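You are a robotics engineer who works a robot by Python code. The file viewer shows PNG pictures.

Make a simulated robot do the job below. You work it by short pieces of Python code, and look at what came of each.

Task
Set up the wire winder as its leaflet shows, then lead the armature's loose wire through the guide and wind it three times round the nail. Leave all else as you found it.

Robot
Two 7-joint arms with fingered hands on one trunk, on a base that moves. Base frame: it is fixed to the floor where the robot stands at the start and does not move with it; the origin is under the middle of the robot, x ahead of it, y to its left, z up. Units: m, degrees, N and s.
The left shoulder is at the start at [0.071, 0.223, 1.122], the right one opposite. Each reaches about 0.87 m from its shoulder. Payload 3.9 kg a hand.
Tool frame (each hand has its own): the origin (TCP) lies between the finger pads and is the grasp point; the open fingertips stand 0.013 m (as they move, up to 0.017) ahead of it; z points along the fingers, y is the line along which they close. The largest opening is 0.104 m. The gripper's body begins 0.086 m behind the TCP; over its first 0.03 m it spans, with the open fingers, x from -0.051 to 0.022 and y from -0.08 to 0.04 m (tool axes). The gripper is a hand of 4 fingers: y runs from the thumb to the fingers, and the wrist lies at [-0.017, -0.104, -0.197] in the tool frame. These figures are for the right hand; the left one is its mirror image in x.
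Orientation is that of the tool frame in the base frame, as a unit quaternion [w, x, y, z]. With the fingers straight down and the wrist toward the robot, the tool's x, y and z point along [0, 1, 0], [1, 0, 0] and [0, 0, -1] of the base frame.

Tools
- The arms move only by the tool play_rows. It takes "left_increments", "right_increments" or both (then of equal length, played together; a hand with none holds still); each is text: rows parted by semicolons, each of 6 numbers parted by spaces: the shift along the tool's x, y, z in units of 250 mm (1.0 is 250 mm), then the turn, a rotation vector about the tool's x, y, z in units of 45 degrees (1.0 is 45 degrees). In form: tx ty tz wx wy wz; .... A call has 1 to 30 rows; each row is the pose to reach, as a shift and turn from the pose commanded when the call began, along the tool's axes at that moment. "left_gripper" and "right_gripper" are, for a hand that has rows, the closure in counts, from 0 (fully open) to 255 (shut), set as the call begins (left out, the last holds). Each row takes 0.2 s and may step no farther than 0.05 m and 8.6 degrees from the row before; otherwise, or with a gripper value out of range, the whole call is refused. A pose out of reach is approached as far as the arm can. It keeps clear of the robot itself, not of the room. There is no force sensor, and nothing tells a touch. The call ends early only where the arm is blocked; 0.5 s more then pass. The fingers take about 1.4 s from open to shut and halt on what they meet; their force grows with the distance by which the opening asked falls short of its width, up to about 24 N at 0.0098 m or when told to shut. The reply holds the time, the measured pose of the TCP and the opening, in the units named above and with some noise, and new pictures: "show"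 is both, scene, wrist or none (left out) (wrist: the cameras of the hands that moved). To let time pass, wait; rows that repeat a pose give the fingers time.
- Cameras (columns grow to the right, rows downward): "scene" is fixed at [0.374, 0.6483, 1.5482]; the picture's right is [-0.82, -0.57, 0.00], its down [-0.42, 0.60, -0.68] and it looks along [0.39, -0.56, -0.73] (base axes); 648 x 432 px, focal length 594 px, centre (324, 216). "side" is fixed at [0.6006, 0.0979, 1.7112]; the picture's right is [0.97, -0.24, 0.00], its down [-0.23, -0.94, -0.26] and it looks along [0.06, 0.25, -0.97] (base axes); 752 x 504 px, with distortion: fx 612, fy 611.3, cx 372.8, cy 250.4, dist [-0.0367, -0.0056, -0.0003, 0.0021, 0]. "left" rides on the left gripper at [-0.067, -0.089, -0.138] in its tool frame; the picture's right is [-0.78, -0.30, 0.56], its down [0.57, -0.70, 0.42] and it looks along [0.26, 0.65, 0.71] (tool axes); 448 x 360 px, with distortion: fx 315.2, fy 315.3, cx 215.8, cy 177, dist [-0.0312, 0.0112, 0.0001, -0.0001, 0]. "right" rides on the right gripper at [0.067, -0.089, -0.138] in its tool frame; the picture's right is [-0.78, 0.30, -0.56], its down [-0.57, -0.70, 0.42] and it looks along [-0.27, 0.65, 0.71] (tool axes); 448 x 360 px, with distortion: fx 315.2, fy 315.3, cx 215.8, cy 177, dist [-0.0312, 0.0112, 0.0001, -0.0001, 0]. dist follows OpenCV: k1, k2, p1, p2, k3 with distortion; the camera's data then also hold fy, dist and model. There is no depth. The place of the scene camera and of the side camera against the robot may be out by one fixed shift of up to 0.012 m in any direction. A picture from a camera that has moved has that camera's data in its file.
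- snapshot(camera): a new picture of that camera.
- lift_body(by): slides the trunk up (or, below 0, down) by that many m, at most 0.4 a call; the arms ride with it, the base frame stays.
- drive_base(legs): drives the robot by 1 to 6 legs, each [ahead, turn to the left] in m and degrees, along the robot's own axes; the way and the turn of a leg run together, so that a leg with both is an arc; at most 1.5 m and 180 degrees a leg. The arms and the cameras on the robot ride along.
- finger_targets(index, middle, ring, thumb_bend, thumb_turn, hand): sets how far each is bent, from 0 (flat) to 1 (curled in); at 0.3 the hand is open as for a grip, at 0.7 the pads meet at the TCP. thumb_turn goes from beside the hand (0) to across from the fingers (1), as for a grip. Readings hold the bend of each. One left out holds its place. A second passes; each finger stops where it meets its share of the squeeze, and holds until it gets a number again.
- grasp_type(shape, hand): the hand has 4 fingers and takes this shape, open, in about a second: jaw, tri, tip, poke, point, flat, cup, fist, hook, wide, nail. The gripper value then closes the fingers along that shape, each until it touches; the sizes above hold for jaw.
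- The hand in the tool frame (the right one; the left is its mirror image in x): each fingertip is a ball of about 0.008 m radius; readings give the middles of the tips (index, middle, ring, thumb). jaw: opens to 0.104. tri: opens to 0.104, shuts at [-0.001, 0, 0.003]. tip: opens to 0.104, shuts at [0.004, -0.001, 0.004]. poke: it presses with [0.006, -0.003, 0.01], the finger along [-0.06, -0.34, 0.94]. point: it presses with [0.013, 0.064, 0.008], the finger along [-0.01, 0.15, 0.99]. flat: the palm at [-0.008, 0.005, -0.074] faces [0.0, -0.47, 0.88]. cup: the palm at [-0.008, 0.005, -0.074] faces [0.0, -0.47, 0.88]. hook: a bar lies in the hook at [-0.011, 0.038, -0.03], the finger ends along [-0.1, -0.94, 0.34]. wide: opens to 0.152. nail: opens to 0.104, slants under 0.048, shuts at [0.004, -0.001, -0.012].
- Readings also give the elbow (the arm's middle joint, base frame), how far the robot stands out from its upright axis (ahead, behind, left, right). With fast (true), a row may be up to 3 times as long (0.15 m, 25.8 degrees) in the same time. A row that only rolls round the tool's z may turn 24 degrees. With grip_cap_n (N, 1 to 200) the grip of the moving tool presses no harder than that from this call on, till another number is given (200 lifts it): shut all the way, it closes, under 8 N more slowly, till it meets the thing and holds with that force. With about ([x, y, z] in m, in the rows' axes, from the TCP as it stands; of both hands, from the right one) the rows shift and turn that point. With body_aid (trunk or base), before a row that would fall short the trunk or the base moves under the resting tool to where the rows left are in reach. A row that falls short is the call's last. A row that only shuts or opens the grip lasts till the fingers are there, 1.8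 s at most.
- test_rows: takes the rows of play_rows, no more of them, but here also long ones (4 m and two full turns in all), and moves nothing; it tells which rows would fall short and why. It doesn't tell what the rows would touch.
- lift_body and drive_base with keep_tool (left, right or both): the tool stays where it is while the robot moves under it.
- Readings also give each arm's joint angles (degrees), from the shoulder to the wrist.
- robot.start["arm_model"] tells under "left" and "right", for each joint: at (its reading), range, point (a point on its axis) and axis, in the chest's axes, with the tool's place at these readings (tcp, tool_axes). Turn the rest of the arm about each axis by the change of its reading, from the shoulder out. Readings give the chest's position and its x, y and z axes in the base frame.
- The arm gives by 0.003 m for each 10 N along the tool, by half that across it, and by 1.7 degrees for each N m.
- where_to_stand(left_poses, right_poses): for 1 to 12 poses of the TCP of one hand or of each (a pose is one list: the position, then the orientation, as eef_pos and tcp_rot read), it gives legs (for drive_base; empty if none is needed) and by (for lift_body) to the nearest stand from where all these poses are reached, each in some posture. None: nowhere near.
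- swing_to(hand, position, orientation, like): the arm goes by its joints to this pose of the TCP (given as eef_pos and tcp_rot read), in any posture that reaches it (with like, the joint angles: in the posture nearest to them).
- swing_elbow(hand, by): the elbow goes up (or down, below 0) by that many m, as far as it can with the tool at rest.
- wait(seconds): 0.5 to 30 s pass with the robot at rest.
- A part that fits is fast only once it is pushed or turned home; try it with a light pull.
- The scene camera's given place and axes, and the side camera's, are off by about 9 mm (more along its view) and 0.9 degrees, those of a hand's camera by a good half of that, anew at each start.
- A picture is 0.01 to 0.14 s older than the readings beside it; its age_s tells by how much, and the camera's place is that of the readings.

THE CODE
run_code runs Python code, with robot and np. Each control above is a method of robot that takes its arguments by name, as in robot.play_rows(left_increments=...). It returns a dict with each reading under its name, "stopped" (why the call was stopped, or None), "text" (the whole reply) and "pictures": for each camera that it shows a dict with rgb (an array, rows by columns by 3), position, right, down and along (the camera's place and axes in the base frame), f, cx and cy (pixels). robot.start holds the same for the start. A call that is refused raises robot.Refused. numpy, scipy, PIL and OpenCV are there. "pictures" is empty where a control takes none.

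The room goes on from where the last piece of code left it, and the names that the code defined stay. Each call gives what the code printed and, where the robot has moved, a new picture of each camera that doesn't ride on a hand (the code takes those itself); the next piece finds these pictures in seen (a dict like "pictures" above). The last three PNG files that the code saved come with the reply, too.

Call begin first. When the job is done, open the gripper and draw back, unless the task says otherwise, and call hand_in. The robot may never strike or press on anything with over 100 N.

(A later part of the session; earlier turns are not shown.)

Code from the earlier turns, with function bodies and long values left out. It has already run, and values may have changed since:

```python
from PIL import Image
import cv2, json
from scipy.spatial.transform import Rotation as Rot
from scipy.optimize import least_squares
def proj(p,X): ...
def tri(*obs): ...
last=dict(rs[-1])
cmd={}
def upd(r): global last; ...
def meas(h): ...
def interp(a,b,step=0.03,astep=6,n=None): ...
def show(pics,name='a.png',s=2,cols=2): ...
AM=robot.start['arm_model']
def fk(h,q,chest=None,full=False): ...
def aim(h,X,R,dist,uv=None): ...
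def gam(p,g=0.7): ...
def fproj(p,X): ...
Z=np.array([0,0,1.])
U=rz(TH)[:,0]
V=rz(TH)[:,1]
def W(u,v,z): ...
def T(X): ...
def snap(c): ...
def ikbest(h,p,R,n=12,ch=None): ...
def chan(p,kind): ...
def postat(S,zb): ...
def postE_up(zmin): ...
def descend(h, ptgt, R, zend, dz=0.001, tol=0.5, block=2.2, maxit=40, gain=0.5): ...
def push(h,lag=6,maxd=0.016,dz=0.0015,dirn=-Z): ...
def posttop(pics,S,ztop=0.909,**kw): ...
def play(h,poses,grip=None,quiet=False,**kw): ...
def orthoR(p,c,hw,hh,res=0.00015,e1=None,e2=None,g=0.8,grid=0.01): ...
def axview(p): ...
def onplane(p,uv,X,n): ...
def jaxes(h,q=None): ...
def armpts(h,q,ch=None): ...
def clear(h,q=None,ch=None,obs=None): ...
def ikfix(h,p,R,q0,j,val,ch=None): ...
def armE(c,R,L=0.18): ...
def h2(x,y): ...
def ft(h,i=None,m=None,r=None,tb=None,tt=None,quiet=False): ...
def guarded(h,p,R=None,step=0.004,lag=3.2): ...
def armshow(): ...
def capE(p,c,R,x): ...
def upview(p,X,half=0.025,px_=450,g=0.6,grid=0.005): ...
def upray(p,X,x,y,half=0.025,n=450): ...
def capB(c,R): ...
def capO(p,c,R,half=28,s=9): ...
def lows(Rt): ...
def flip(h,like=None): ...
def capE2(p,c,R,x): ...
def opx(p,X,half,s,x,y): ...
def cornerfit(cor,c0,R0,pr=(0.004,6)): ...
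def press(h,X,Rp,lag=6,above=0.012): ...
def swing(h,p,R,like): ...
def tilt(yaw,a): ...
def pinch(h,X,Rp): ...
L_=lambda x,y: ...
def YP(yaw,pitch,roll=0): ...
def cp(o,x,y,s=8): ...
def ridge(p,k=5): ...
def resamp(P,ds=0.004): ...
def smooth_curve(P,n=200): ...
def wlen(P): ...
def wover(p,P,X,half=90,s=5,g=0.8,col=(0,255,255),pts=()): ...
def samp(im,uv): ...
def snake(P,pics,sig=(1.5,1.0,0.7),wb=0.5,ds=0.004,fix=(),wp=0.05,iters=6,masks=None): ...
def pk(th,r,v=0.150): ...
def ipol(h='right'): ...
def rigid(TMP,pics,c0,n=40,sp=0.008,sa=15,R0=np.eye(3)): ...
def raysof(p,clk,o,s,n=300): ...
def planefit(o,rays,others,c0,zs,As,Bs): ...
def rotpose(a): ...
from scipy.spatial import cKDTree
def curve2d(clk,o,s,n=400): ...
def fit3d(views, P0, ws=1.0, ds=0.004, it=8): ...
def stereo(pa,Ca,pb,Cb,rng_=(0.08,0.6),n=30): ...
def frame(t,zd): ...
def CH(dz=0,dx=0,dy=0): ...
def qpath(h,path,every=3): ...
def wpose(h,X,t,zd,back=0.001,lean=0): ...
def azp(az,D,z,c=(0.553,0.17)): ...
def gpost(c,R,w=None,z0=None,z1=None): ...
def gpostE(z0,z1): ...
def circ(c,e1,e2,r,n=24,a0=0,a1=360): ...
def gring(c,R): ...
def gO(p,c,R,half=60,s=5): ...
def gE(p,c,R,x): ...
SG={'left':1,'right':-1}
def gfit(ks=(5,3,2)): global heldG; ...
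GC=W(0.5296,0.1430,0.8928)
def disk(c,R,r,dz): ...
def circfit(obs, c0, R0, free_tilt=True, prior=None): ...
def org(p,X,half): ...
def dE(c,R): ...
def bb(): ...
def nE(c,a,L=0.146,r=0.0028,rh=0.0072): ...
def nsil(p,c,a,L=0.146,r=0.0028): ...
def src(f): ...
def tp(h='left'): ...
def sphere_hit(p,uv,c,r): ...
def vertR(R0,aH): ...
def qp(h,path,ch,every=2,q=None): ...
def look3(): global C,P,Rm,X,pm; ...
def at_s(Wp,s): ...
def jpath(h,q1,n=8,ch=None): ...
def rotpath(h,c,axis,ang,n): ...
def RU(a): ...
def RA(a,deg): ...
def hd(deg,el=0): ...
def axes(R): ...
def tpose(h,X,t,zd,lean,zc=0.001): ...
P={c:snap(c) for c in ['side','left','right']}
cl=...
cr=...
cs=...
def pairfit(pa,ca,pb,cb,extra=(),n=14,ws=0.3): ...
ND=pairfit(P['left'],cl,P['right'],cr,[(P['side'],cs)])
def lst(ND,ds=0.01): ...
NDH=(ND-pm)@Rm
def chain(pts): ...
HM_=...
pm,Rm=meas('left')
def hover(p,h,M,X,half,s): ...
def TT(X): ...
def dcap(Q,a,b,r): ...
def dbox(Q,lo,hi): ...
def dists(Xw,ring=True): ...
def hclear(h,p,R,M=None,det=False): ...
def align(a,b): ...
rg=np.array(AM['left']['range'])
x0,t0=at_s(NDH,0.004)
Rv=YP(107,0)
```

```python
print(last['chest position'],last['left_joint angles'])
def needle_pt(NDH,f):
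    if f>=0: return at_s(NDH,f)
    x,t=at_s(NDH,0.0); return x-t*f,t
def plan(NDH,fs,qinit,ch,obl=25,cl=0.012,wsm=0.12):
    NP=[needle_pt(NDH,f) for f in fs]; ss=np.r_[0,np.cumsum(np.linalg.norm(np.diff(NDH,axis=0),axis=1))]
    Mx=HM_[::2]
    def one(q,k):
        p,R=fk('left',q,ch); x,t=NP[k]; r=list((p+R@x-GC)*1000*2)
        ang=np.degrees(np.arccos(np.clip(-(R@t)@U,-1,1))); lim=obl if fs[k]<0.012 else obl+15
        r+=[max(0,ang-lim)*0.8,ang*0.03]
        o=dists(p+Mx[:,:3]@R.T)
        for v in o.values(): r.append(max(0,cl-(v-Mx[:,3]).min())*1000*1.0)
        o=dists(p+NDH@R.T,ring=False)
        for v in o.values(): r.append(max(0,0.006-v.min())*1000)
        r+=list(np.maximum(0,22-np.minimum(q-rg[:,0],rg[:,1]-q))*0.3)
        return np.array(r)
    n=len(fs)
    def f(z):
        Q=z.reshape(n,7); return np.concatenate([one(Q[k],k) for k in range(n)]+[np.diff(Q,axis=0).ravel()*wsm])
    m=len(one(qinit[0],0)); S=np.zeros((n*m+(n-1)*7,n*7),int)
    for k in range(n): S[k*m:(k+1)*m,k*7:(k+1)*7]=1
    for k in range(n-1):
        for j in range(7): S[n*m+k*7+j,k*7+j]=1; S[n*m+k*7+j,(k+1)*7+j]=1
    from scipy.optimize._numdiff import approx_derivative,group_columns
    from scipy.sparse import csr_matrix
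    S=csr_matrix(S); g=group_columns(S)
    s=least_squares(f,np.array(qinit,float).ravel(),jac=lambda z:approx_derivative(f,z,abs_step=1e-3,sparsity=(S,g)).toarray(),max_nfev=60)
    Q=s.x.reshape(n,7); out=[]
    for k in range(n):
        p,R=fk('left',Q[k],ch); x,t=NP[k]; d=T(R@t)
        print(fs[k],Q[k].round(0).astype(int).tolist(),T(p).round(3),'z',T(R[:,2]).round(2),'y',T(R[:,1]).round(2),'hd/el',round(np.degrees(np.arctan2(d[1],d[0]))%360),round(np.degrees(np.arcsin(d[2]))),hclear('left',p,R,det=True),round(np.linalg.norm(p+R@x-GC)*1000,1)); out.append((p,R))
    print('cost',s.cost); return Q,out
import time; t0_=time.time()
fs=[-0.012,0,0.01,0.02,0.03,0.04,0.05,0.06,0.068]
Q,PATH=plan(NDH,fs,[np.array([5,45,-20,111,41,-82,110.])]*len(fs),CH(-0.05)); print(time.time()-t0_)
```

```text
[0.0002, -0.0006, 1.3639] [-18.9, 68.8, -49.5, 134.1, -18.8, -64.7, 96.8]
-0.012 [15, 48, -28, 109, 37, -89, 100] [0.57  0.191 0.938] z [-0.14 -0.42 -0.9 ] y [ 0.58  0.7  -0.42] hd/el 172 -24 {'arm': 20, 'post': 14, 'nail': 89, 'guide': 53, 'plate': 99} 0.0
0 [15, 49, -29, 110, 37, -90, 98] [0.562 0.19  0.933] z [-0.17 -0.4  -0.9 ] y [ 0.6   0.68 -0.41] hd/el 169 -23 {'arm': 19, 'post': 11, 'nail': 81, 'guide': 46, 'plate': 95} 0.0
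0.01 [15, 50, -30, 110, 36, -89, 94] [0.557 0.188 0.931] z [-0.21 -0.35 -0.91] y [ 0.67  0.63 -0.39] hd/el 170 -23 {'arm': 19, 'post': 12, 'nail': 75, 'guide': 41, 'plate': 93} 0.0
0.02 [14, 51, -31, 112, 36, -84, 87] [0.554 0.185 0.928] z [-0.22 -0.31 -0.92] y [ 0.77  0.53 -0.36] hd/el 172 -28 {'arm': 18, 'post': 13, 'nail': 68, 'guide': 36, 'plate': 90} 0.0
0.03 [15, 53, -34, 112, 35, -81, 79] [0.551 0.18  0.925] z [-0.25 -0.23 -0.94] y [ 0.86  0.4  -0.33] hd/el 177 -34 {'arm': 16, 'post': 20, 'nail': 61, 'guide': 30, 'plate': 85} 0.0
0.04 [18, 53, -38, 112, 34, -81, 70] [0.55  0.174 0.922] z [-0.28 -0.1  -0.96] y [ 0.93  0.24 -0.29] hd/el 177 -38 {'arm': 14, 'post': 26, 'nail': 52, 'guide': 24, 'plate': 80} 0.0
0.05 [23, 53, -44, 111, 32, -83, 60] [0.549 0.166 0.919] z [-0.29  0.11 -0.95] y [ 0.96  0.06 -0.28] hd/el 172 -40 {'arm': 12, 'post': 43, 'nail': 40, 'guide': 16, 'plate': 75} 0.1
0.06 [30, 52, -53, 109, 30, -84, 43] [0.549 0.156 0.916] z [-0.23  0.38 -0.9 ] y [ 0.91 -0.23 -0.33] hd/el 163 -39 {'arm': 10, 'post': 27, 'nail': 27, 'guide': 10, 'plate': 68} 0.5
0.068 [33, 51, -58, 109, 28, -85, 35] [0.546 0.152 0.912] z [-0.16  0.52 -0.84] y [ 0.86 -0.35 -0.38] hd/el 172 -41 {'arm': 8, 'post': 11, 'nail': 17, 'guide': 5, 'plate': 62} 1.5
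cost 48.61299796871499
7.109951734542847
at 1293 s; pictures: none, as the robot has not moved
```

```python
pe,Re=PATH[0]
ps=pe+Z*0.035+V*0.01-U*0.01
pl=interp(cmd['left'],(W(0.43,0.23,0.97),RA(Z,12)@cmd['left'][1]),step=0.02,astep=4); pl+=interp(pl[-1],(ps,Re),step=0.02,astep=4)
qpath('left',pl,3); print([round(hclear('left',p,R)*1000) for p,R in pl]); print([round(min(v.min() for v in dists(p+NDH@R.T).values())*1000) for p,R in pl])
R2=YP(62,45); p2=aim('right',GC+Z*0.015+U*0.005,R2,0.27); print(T(p2),hclear('right',p2,R2,det=True))
pr=interp(cmd['right'],(W(0.40,0.0,0.94),YP(66,40))); pr+=interp(pr[-1],(p2,R2)); qpath('right',pr,3); print([round(hclear('right',p,R)*1000) for p,R in pr])
```

```text
0 [-18.  69. -47. 135. -15. -67.  97.] 0.0 0.156
3 [-13.  70. -41. 136.  -4. -73.  96.] 0.0 0.134
6 [ -7.  66. -37. 133.   8. -77.  96.] 0.0 0.122
9 [  0.  61. -34. 126.  20. -81.  97.] 0.0 0.125
12 [  6.  56. -31. 119.  29. -84.  99.] 0.0 0.14
15 [ 13.  50. -29. 110.  37. -86. 101.] 0.0 0.151
[83, 83, 85, 91, 96, 91, 86, 83, 80, 78, 71, 64, 58, 54, 50, 46]
[88, 84, 82, 82, 86, 81, 74, 69, 63, 58, 54, 46, 39, 33, 29, 28]
[0.544  0.025  0.9392] {'arm': 70, 'post': 43, 'nail': 82, 'guide': 99, 'plate': 102}
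0 [ 19.  41. -74. 100. -21.  11.  49.] 0.0 0.17
3 [ 17.  40. -66.  94. -17.  18.  46.] 0.0 0.159
6 [ 25.  29. -65.  76. -12.  24.  45.] 0.0 0.126
7 [ 29.  25. -64.  69. -10.  27.  45.] 0.0 0.114
[85, 93, 104, 91, 77, 70, 65, 43]
at 1293 s; pictures: none, as the robot has not moved
```

```python
play('left',pl); print(tp(),last['left_joint angles'])
upd(robot.lift_body(by=-0.05,keep_tool='both'))
p2=aim('right',GC+Z*0.015+U*0.005,R2,0.28)
pr=interp(cmd['right'],(W(0.40,0.0,0.94),YP(66,40))); pr+=interp(pr[-1],(p2,R2)); play('right',pr)
P={c:snap(c) for c in ['scene','side','left','right']}
pm,Rm=meas('left'); NDp=pm+NDH@Rm.T
show([wover(P['left'],NDp,(265,255),half=70,s=5),wover(P['right'],NDp,NDp[8],half=58,s=6)],'a.png',1,3)
show([gam(P['left'],0.8),gam(P['right'],0.8)],'b.png',1.8,2)
```

```text
left uvz [0.559  0.1991 0.9736] err mm [-1.1 -1.5  1.1] deg [ 0.  -0.1 -0.4] w 0.0
[[-6.9, 4.5, 3.4], [10.1, -0.6, 2.8], [0.1, -1.5, 3.1]] [12.9, 51.1, -29.1, 110.5, 37.3, -85.8, 101.2]
right uvz [0.5404 0.0175 0.9408] err mm [ 1.   1.  -0.8] deg [-0.2  0.2  0.3] w 0.0287
origin (195, 185) s 5; origin (99, 96) s 6;
at 1300 s; pictures: scene, side, a.png, b.png
```

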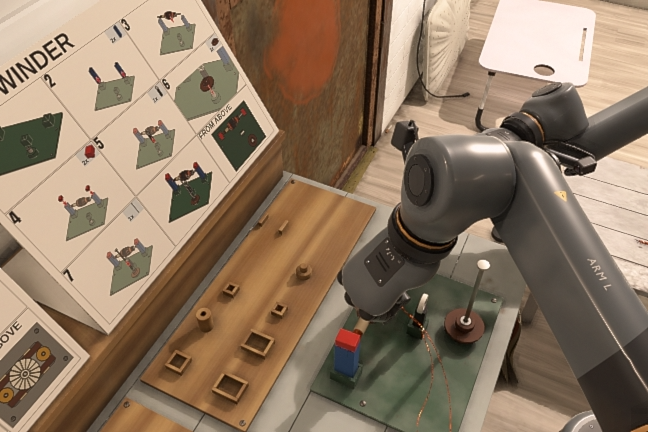

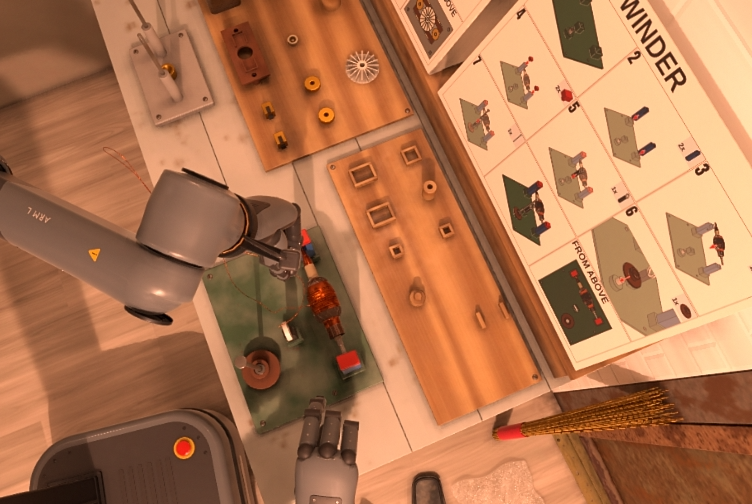

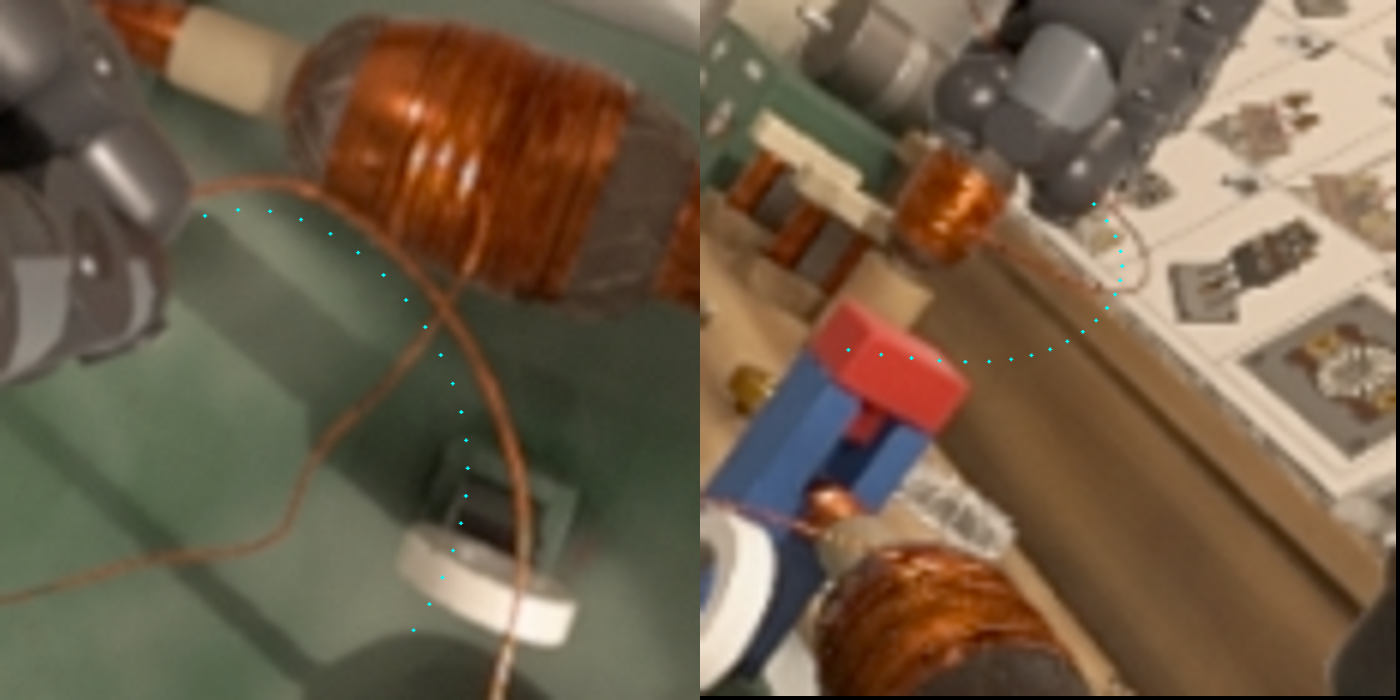

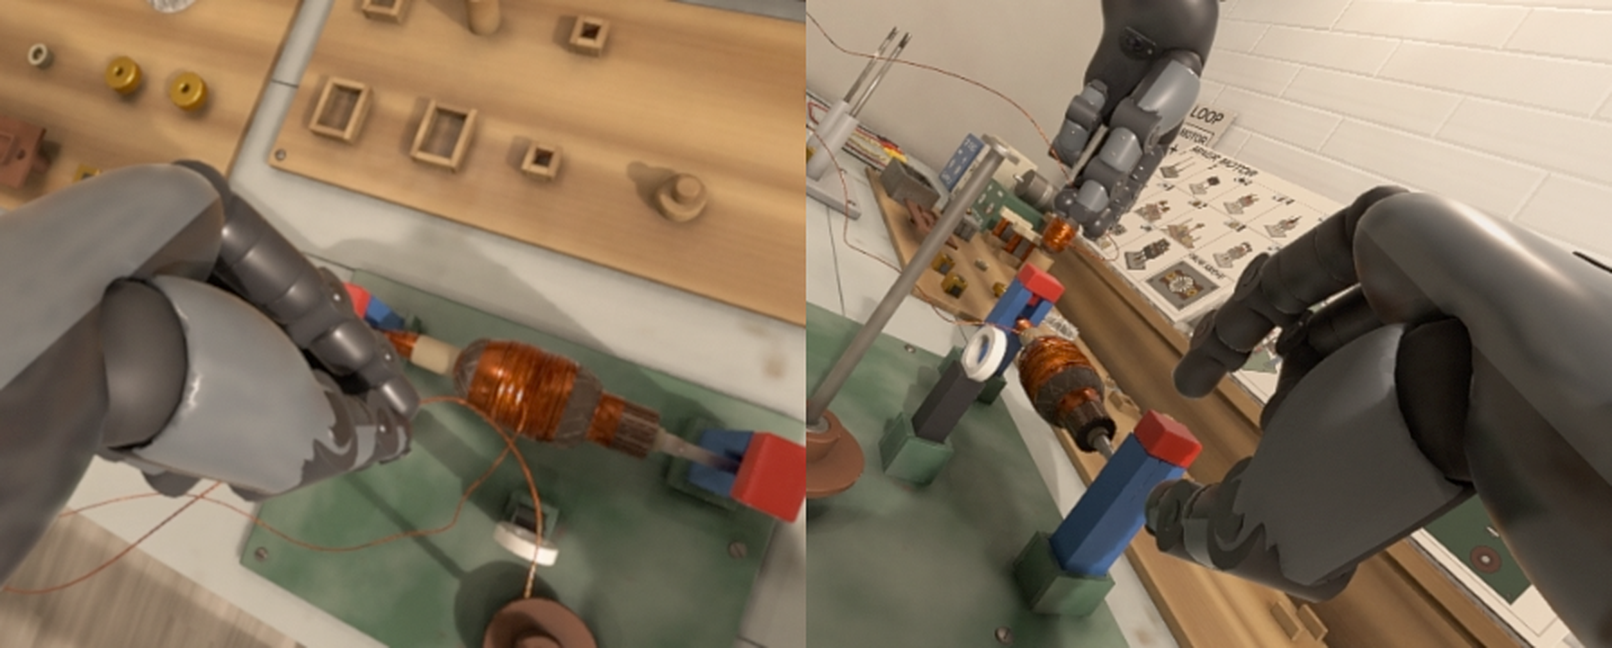

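```python
show([wover(P['left'],None,(280,275),half=62,s=6),wover(P['right'],None,(157,135),half=31,s=12)],'a.png',1,3)
```

```text
origin (218, 213) s 6; origin (126, 104) s 12;
at 1300 s; pictures: a.png
```

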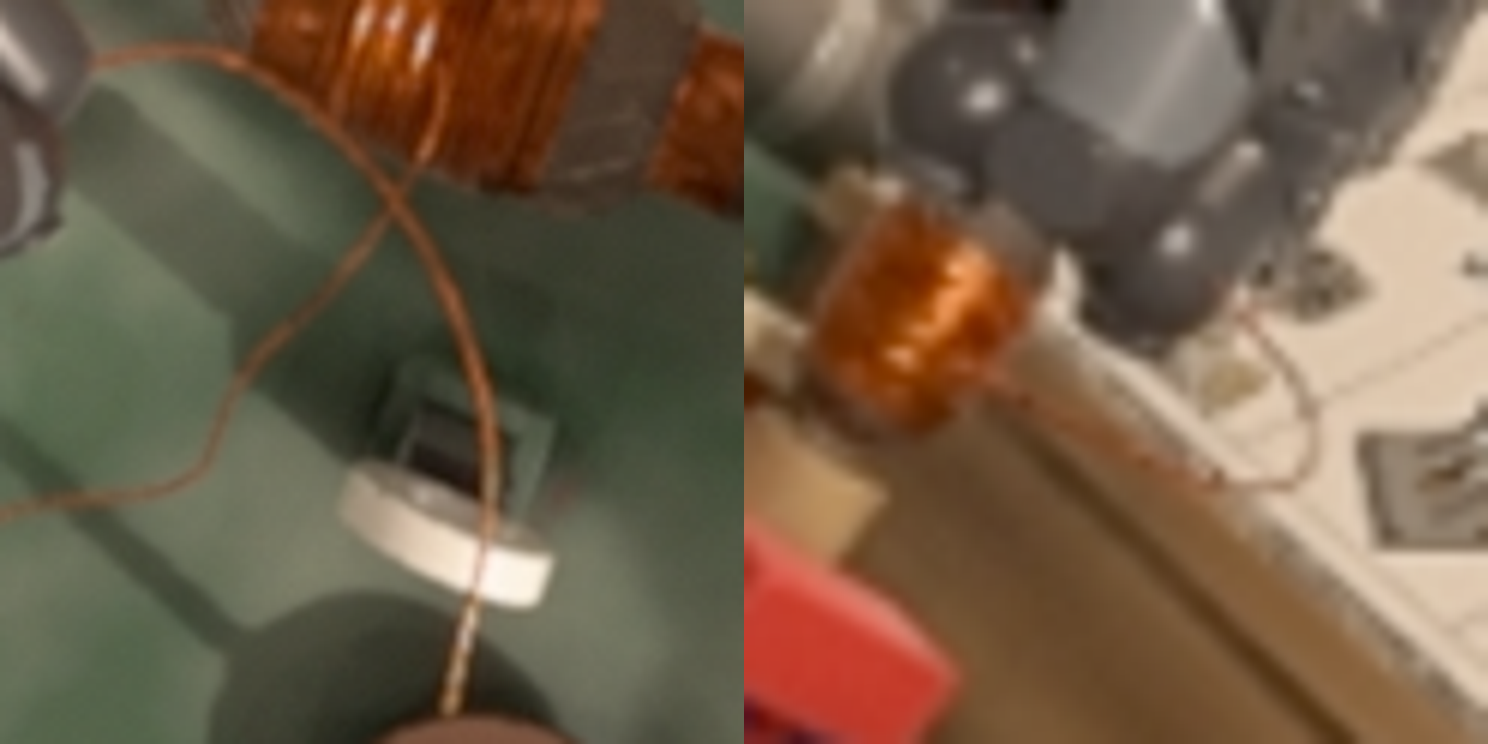

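```python
cl=curve2d([(450,712),(466,640),(481,565),(491,480),(486,410),(466,335),(437,265),(398,202),(350,147),(295,100),(235,63),(180,51),(130,56),(92,66)],(218,213),6)
cr=curve2d([(x-744,y) for x,y in [(975,378),(1040,408),(1110,444),(1170,470),(1215,484),(1275,488),(1305,468),(1313,425),(1295,378),(1262,338),(1240,313)]],(126,104),12)
def rigidfit(NDH,views,tips_=()):
    pm,Rm=meas('left'); c=NDH[-1]
    trs=[cKDTree(C) for p,C in views]
    def mk(z): return c+z[3:]*0.001+(NDH-c)@Rot.from_rotvec(z[:3]).as_matrix().T
    def f(z):
        Xw=pm+mk(z)@Rm.T; r=[]
        for (p,C),tr in zip(views,trs):
            uv=fproj(p,Xw); G=np.gradient(C,axis=0); G/=np.linalg.norm(G,axis=1)[:,None]; d,i=tr.query(uv)
            dd=uv-C[i]; r+=list(dd[:,0]*G[i,1]-dd[:,1]*G[i,0])
        for p,uv in tips_: r+=list((proj(p,Xw[0])-uv)*2)
        return np.r_[r,z[3:]*0.3]
    best=None
    ax_=NDH[-1]-NDH[-3]; ax_/=np.linalg.norm(ax_)
    for a in (-0.8,-0.4,0,0.4,0.8):
        s=least_squares(f,np.r_[ax_*a,0,0,0],diff_step=None,x_scale=[.02]*3+[1]*3)
        if best is None or s.cost<best.cost: best=s
    print('rms',np.sqrt(np.mean(best.fun**2)).round(2),'rot',np.degrees(best.x[:3]).round(0),'shift',best.x[3:].round(1)); return mk(best.x)
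NDH1=rigidfit(NDH,[(P['left'],cl),(P['right'],cr)],[(P['left'],cl[0])])
ND=pm+NDH1@Rm.T; lst(ND)
show([wover(P['left'],ND,(280,275),half=62,s=5),wover(P['right'],ND,(157,135),half=31,s=10),wover(P['side'],ND,ND[10],half=31,s=10)],'a.png',1,3)
```

```text
rms 0.68 rot [ 20.   3. -12.] shift [-2.5  0.7 -1.5]
0.0 [0.5286 0.14   0.9582] [-1.   -0.03 -0.09] [ -8.2 -52.6  42.7] [ 0.79 -0.57  0.23]
0.01 [0.5386 0.1407 0.959 ] [-0.99 -0.15 -0.07] [-15.8 -46.7  40.3] [ 0.71 -0.65  0.27]
0.02 [0.5483 0.143  0.9598] [-0.94 -0.33 -0.08] [-22.3 -39.7  37.3] [ 0.57 -0.75  0.34]
0.03 [0.5571 0.1474 0.9608] [-0.83 -0.55 -0.13] [-27.  -31.9  33.3] [ 0.36 -0.81  0.46]
0.04 [0.5647 0.1538 0.9623] [-0.68 -0.71 -0.17] [-29.5 -23.7  28.2] [ 0.15 -0.82  0.55]
0.05 [0.5706 0.1616 0.9642] [-0.5  -0.84 -0.2 ] [-30.  -15.6  22.4] [-0.06 -0.8   0.6 ]
0.06 [0.5744 0.1705 0.9661] [-0.24 -0.95 -0.2 ] [-28.2  -7.9  16.4] [-0.33 -0.72  0.61]
0.07 [0.575  0.1802 0.9681] [ 0.2  -0.96 -0.22] [-23.3  -1.6  10.4] [-0.68 -0.46  0.57]
0.08 [0.5717 0.1872 0.97  ] [ 0.54 -0.81 -0.24] [-16.8   0.5   6.3] [-0.86 -0.15  0.48]
0.07804352973320591
origin (218, 213) s 5; origin (126, 104) s 10; origin (272, 272) s 10;
at 1300 s; pictures: a.png
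```

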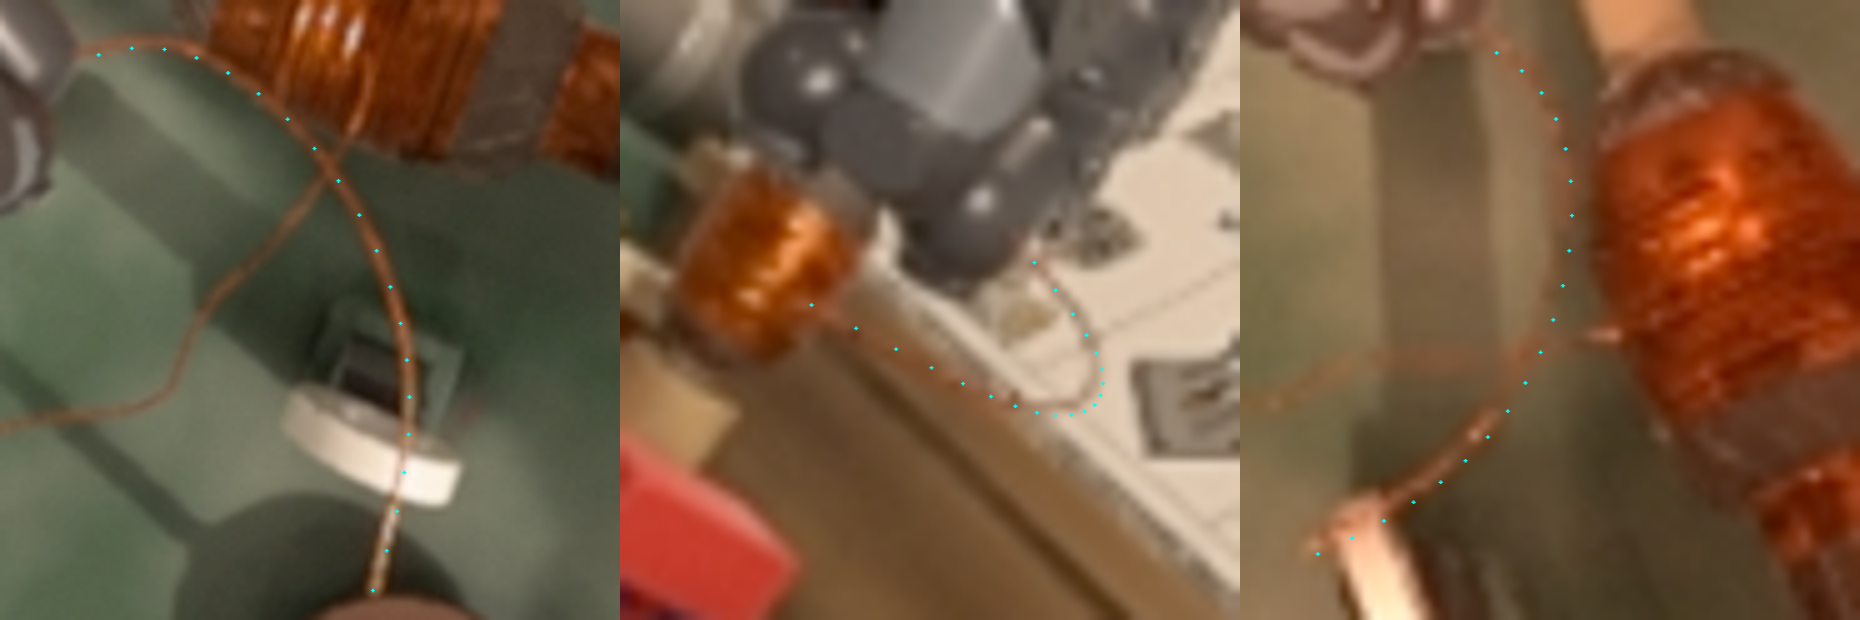

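```python
co=curve2d([(440,70),(443,120),(420,165),(385,220),(330,290),(270,345),(235,390),(218,440),(203,470),(160,490),(80,503),(0,516)],(218,213),6)
crr=smooth_curve([np.array([(x-806+.5)/1.8-.5,(y+.5)/1.8-.5]) for x,y in [(1040,336),(1020,329),(985,322),(950,318),(915,298),(890,265),(850,243),(845,200),(825,165)]],400)
for X,d,i in stereo(P['left'],co,P['right'],crr,rng_=(0.15,0.32),n=10): print(T(X),round(d,1),i)
Q,PATH=plan(NDH1,fs,Q,CH(0))
```

```text
[0.5833 0.162  0.9032] 19.8 0
[0.5746 0.1597 0.9046] 13.8 0
[0.5655 0.1615 0.906 ] 4.9 0
[0.5564 0.1639 0.9058] 0.2 12
[0.5476 0.1679 0.9029] 0.3 39
[0.5381 0.1716 0.899 ] 0.1 68
[0.5276 0.1719 0.8948] 0.1 98
[0.5186 0.1779 0.8896] 0.2 131
[0.5124 0.1867 0.8869] 0.0 156
[0.5065 0.1957 0.8872] 0.2 180
-0.012 [21, 47, -42, 108, 16, -89, 88] [0.584 0.175 0.933] z [-0.08 -0.04 -1.  ] y [ 0.84  0.53 -0.08] hd/el 158 -10 {'arm': 13, 'post': 39, 'nail': 63, 'guide': 53, 'plate': 95} 0.0
0 [21, 48, -43, 109, 16, -89, 87] [0.575 0.177 0.931] z [-0.1  -0.01 -1.  ] y [ 0.86  0.5  -0.09] hd/el 156 -9 {'arm': 12, 'post': 37, 'nail': 56, 'guide': 46, 'plate': 93} 0.0
0.01 [21, 49, -44, 110, 17, -88, 82] [0.57  0.175 0.93 ] z [-0.12  0.05 -0.99] y [ 0.91  0.41 -0.09] hd/el 156 -8 {'arm': 12, 'post': 41, 'nail': 50, 'guide': 41, 'plate': 92} 0.0
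0.02 [22, 51, -46, 111, 18, -86, 75] [0.567 0.171 0.929] z [-0.14  0.11 -0.98] y [ 0.95  0.28 -0.1 ] hd/el 158 -10 {'arm': 12, 'post': 46, 'nail': 45, 'guide': 36, 'plate': 90} 0.0
0.03 [23, 52, -48, 111, 20, -83, 66] [0.564 0.167 0.926] z [-0.15  0.18 -0.97] y [ 0.99  0.11 -0.13] hd/el 159 -16 {'arm': 12, 'post': 53, 'nail': 39, 'guide': 31, 'plate': 87} 0.0
0.04 [25, 54, -51, 112, 22, -80, 56] [0.56  0.162 0.923] z [-0.14  0.26 -0.95] y [ 0.98 -0.08 -0.16] hd/el 157 -21 {'arm': 11, 'post': 48, 'nail': 34, 'guide': 25, 'plate': 83} 0.0
0.05 [27, 56, -54, 113, 24, -75, 44] [0.557 0.157 0.92 ] z [-0.09  0.35 -0.93] y [ 0.93 -0.3  -0.21] hd/el 154 -24 {'arm': 11, 'post': 31, 'nail': 27, 'guide': 19, 'plate': 77} 0.0
0.06 [29, 58, -58, 114, 25, -71, 31] [0.552 0.152 0.916] z [ 0.01  0.44 -0.9 ] y [ 0.81 -0.53 -0.25] hd/el 152 -29 {'arm': 12, 'post': 15, 'nail': 19, 'guide': 12, 'plate': 69} 0.1
0.068 [31, 60, -60, 114, 29, -66, 19] [0.55  0.149 0.911] z [ 0.08  0.47 -0.88] y [ 0.66 -0.69 -0.31] hd/el 158 -35 {'arm': 11, 'post': 12, 'nail': 17, 'guide': 7, 'plate': 63} 1.0
cost 27.055296575456293
at 1300 s; pictures: none, as the robot has not moved
```

```python
pe,Re=PATH[0]
pl=interp(cmd['left'],(pe+Z*0.03,Re),step=0.01,astep=3); pl+=interp(pl[-1],(pe+Z*0.013,Re),step=0.008)
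print([round(hclear('left',p,R)*1000) for p,R in pl]); print([round(min(v.min() for v in dists(p+NDH1@R.T).values())*1000) for p,R in pl])
play('left',pl); print(last['left_joint angles'])
def lookn(NDHx,half=(55,45,30)):
    global P,pm,Rm,ND,CC_
    P={c:snap(c) for c in ['scene','side','left','right']}
    pm,Rm=meas('left'); ND=pm+NDHx@Rm.T; CC_=(ND[0]+ND[10])/2
    ims=[wover(P[c],ND[::2],CC_,half=h,s=300/h,pts=[GC]) for c,h in zip(['left','right','side'],half)]
    show(ims,'a.png',1,3); print('tip-GC',(T(ND[0]-GC)*1000).round(1))
lookn(NDH1,(60,50,30))
```

```text
[46, 46, 47, 48, 48, 48, 47, 46, 45, 44, 43, 38, 32, 26]
[49, 46, 43, 40, 37, 34, 31, 29, 26, 24, 22, 16, 12, 8]
left uvz [0.5821 0.1747 0.9481] err mm [-1.8 -0.2  1.8] deg [ 0.2 -0.1 -0.3] w 0.0
[24.4, 51.8, -45.6, 110.8, 20.6, -89.0, 91.5]
origin (231, 231) s 5.0; origin (92, 139) s 6.0; origin (276, 294) s 10.0; tip-GC [ 9.1 -4.3 16.8]
at 1304 s; pictures: scene, side, a.png
```

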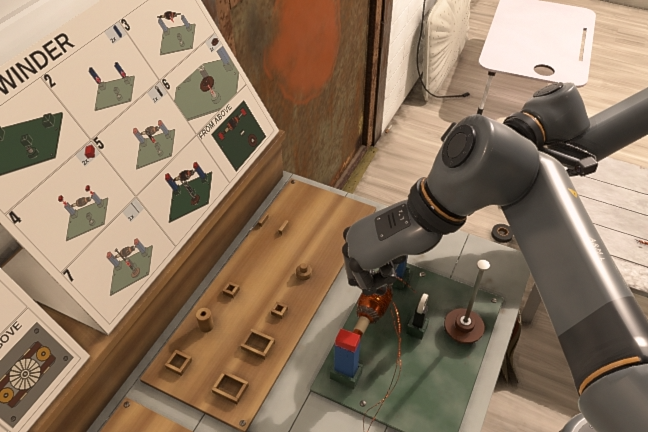

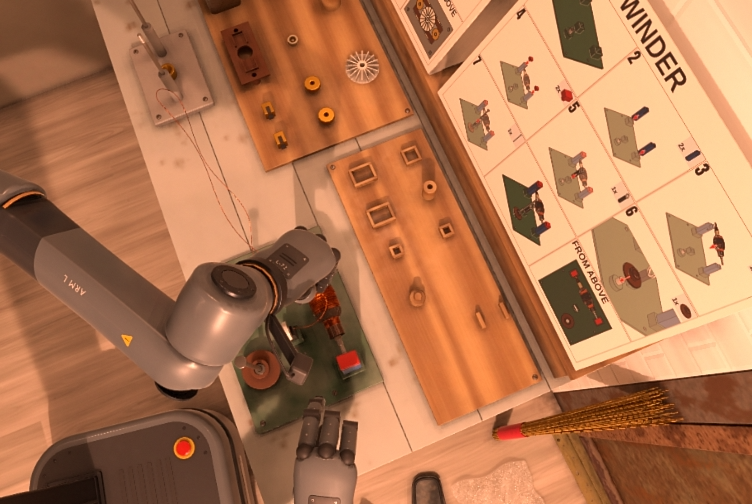

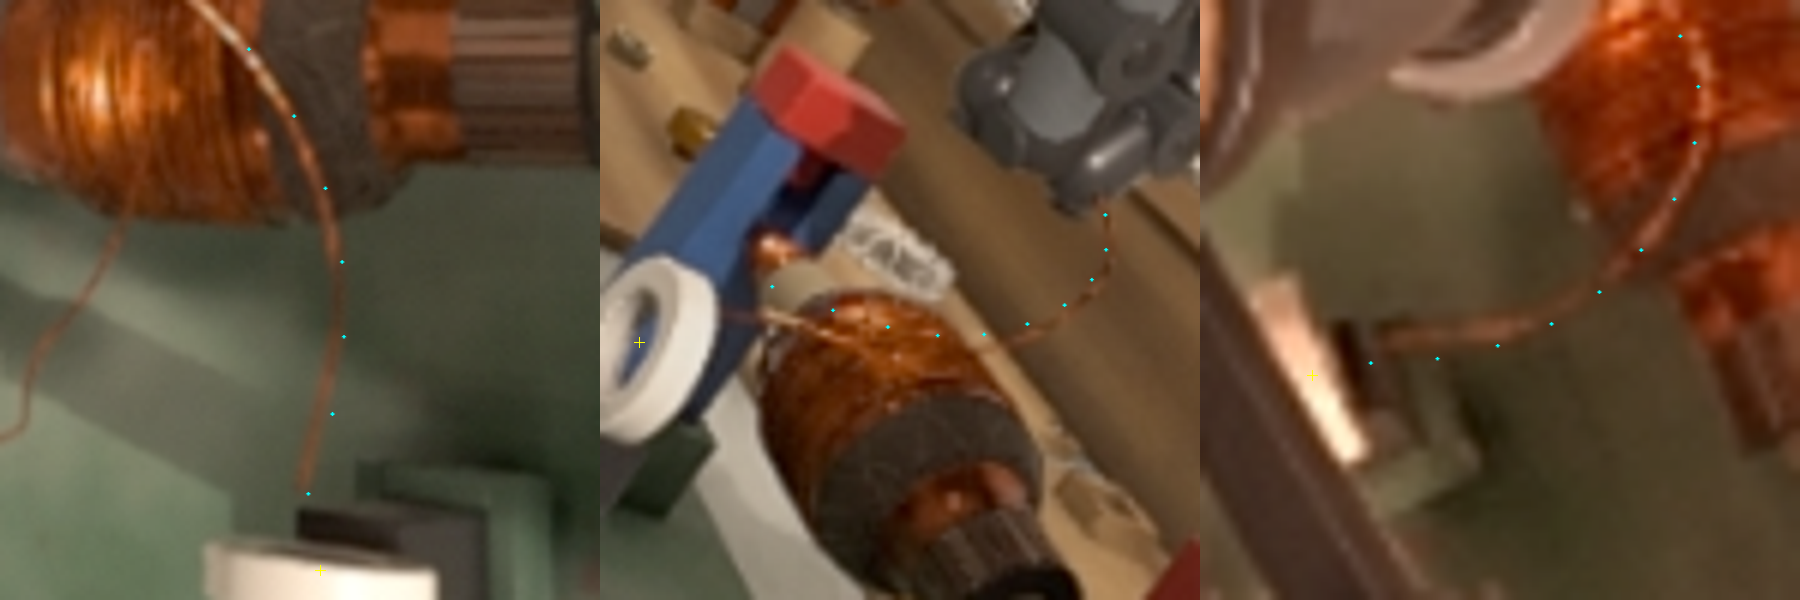

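```python
show([wover(P['side'],None,(185,130),half=90,s=5),wover(P['right'],None,(70,70),half=70,s=6.4)],'a.png',1,2)
show([gam(P['left'],0.8),gam(P['right'],0.8)],'b.png',1.8,2)
```

```text
origin (95, 40) s 5; origin (0, 0) s 6.4;
at 1304 s; pictures: a.png, b.png
```

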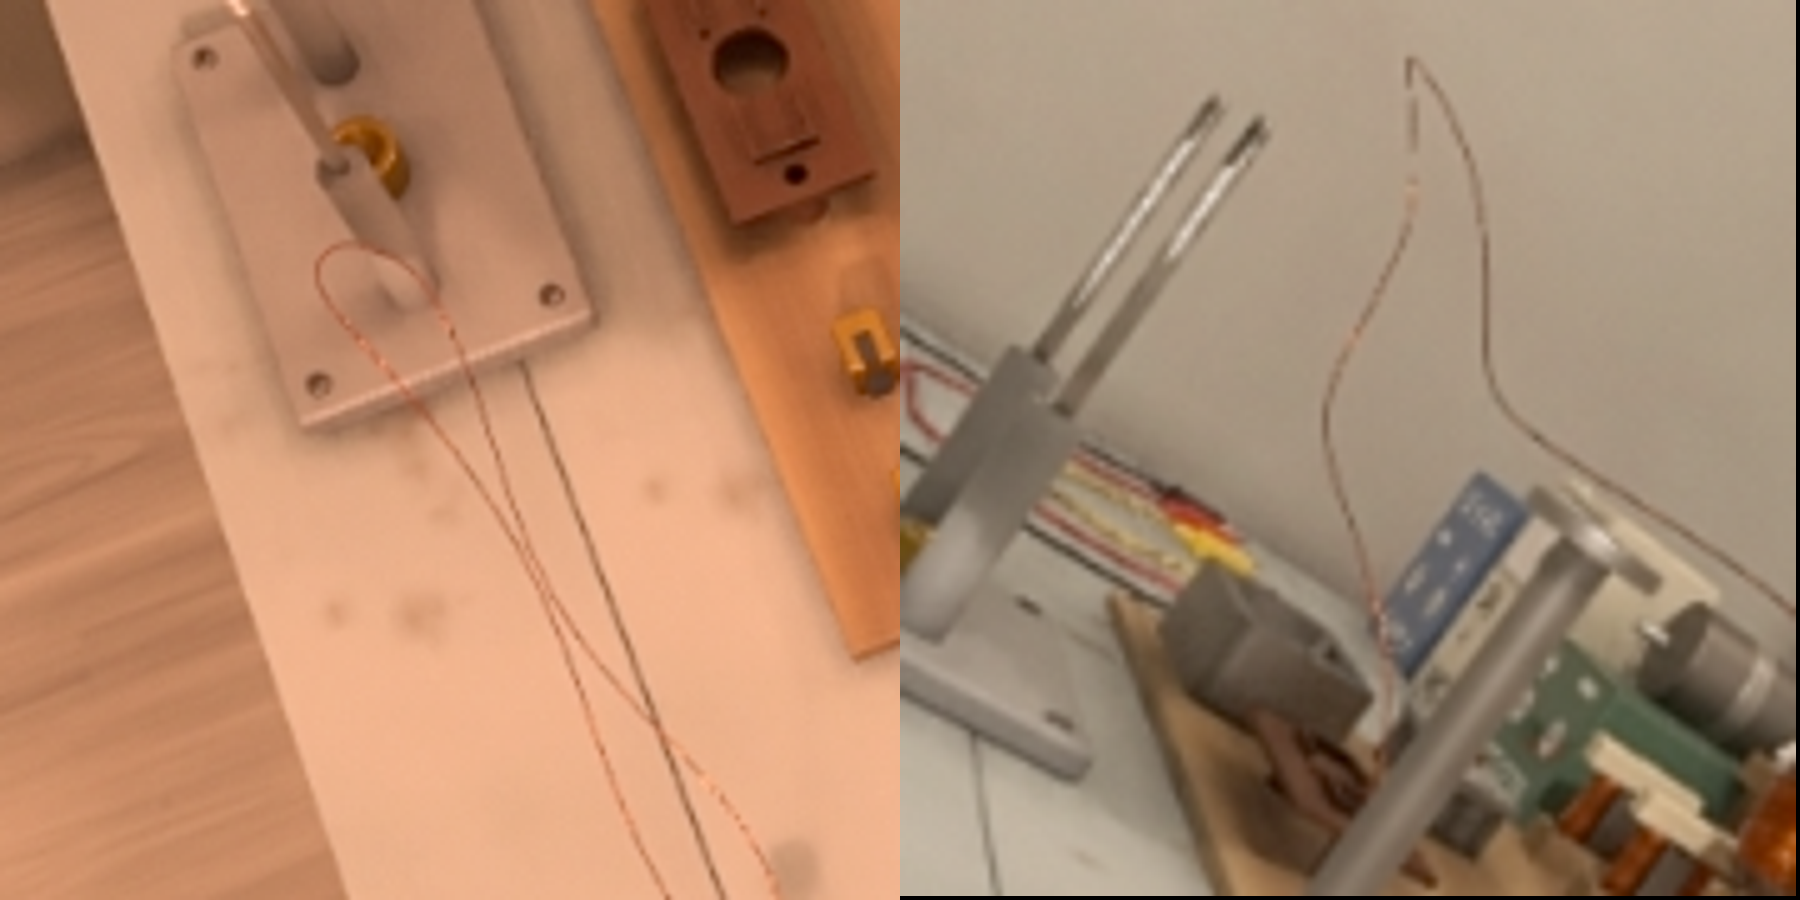

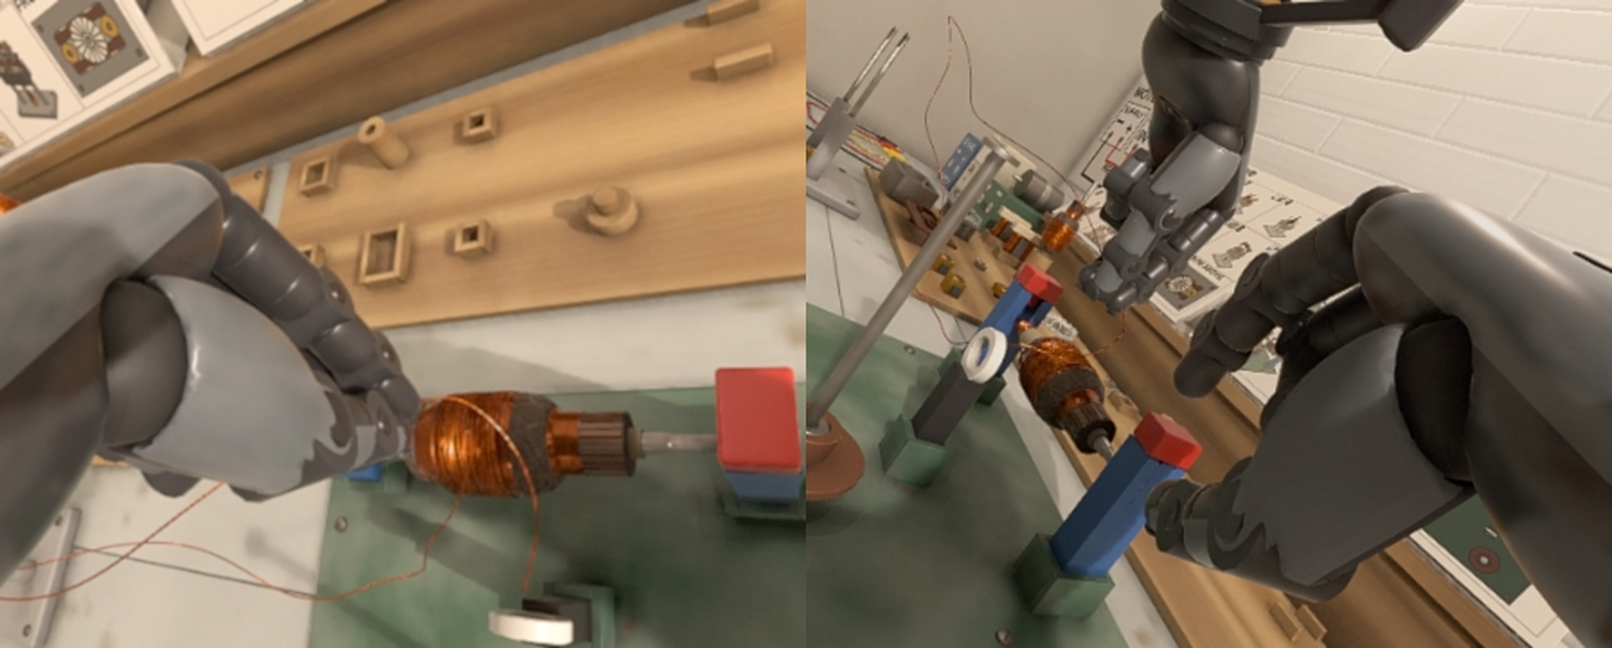

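```python
show([wover(P['right'],None,(138,185),half=45,s=10,g=0.7),wover(P['scene'],None,ND[4],half=30,s=15,pts=[GC,ND[0]])],'a.png',1,2)
```

```text
origin (93, 140) s 10; origin (378, 251) s 15;
at 1304 s; pictures: a.png
```

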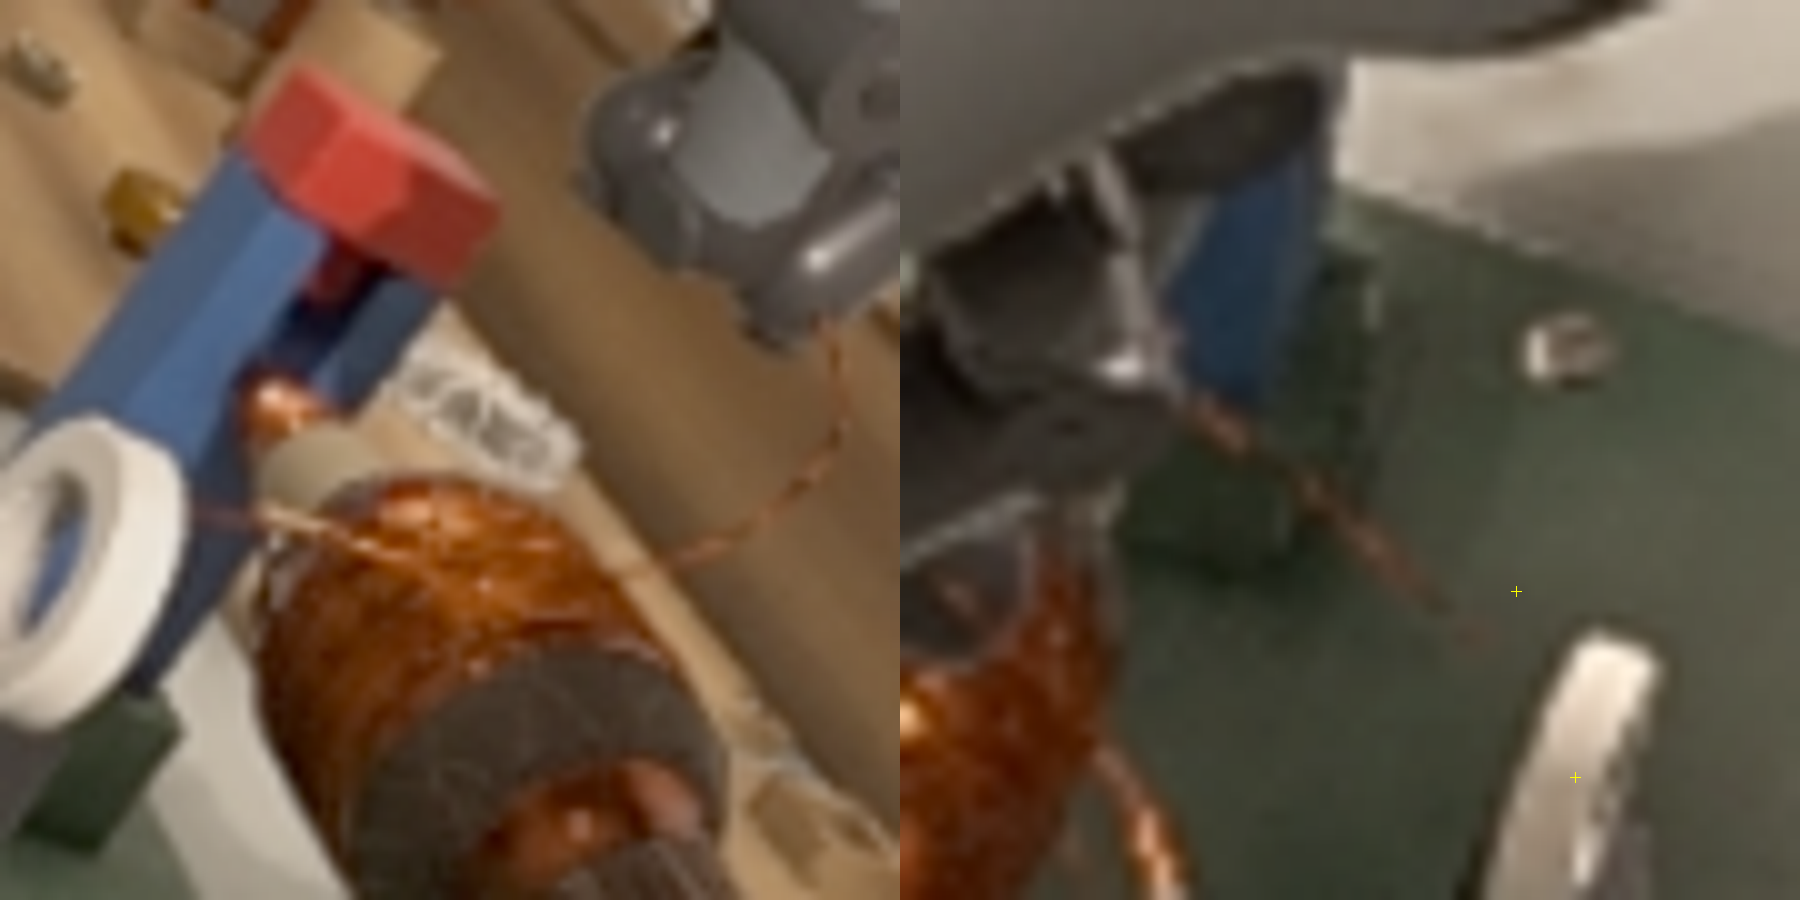

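```python
cl=curve2d([(303,490),(314,440),(328,385),(338,320),(336,255),(322,190),(296,122),(255,62),(195,3)],(231,231),5)
cr=curve2d([(265,512),(330,531),(400,556),(500,576),(620,574),(712,550),(770,515),(815,470),(838,415),(836,360),(828,320)],(93,140),10)
print(T(tri((P['left'],cl[0]),(P['scene'],cp((378,251),580,638,15)),(P['right'],cr[0]))[0]-GC)*1000,tri((P['left'],cl[0]),(P['scene'],cp((378,251),580,638,15)),(P['right'],cr[0]))[1])
pm,Rm=meas('left')
cl2=np.vstack([cl,curve2d([(505/1.8,428/1.8),(488/1.8,408/1.8),(465/1.8,398/1.8),(440/1.8,398/1.8),(420/1.8,403/1.8)],(0,0),1)[150:]])
NDH2=rigidfit(NDH1,[(P['left'],cl2),(P['right'],cr)],[(P['left'],cl[0]),(P['scene'],cp((378,251),580,638,15))])
ND=pm+NDH2@Rm.T; lst(ND); print(T(ND[0]-GC)*1000)
ims=[wover(P[c],ND[::2],CC_,half=h,s=300/h,pts=[GC]) for c,h in zip(['left','right','scene'],(70,50,30))]; show(ims,'a.png',1,3)
```

```text
[10.5008 -2.2248 12.2445] [2.9, 0.5, 1.5]
rms 0.88 rot [-6. 11. -4.] shift [-1.9 -1.6 -0. ]
0.0 [0.5391 0.1409 0.906 ] [-0.93  0.34 -0.09] [ -6.6 -50.8  46.3] [ 0.78 -0.6   0.15]
0.01 [0.5485 0.1378 0.907 ] [-0.96  0.24 -0.14] [-14.2 -44.6  44.6] [ 0.71 -0.68  0.2 ]
0.02 [0.5582 0.1361 0.9089] [-0.97  0.09 -0.25] [-20.7 -37.4  42.1] [ 0.58 -0.75  0.31]
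0.03 [0.5676 0.1362 0.9121] [-0.91 -0.1  -0.41] [-25.5 -29.6  38.2] [ 0.39 -0.79  0.48]
0.04 [0.5762 0.138  0.9169] [-0.81 -0.25 -0.54] [-28.5 -21.8  32.8] [ 0.2  -0.77  0.6 ]
0.05 [0.5836 0.1412 0.9227] [-0.67 -0.4  -0.63] [-29.6 -14.3  26.3] [ 0.01 -0.73  0.69]
0.06 [0.5893 0.146  0.9293] [-0.45 -0.57 -0.69] [-28.4  -7.5  19.1] [-0.25 -0.63  0.74]
0.07 [0.5922 0.1524 0.9363] [-0.04 -0.7  -0.71] [-24.4  -2.3  11.7] [-0.59 -0.34  0.73]
0.08 [0.5906 0.158  0.9417] [ 0.33 -0.69 -0.65] [-18.7  -1.1   6.2] [-0.76 -0.03  0.64]
0.07804352973320591
[ 9.471  -2.0934 13.1753]
origin (221, 221) s 4.285714285714286; origin (92, 139) s 6.0; origin (375, 251) s 10.0;
at 1304 s; pictures: a.png
```

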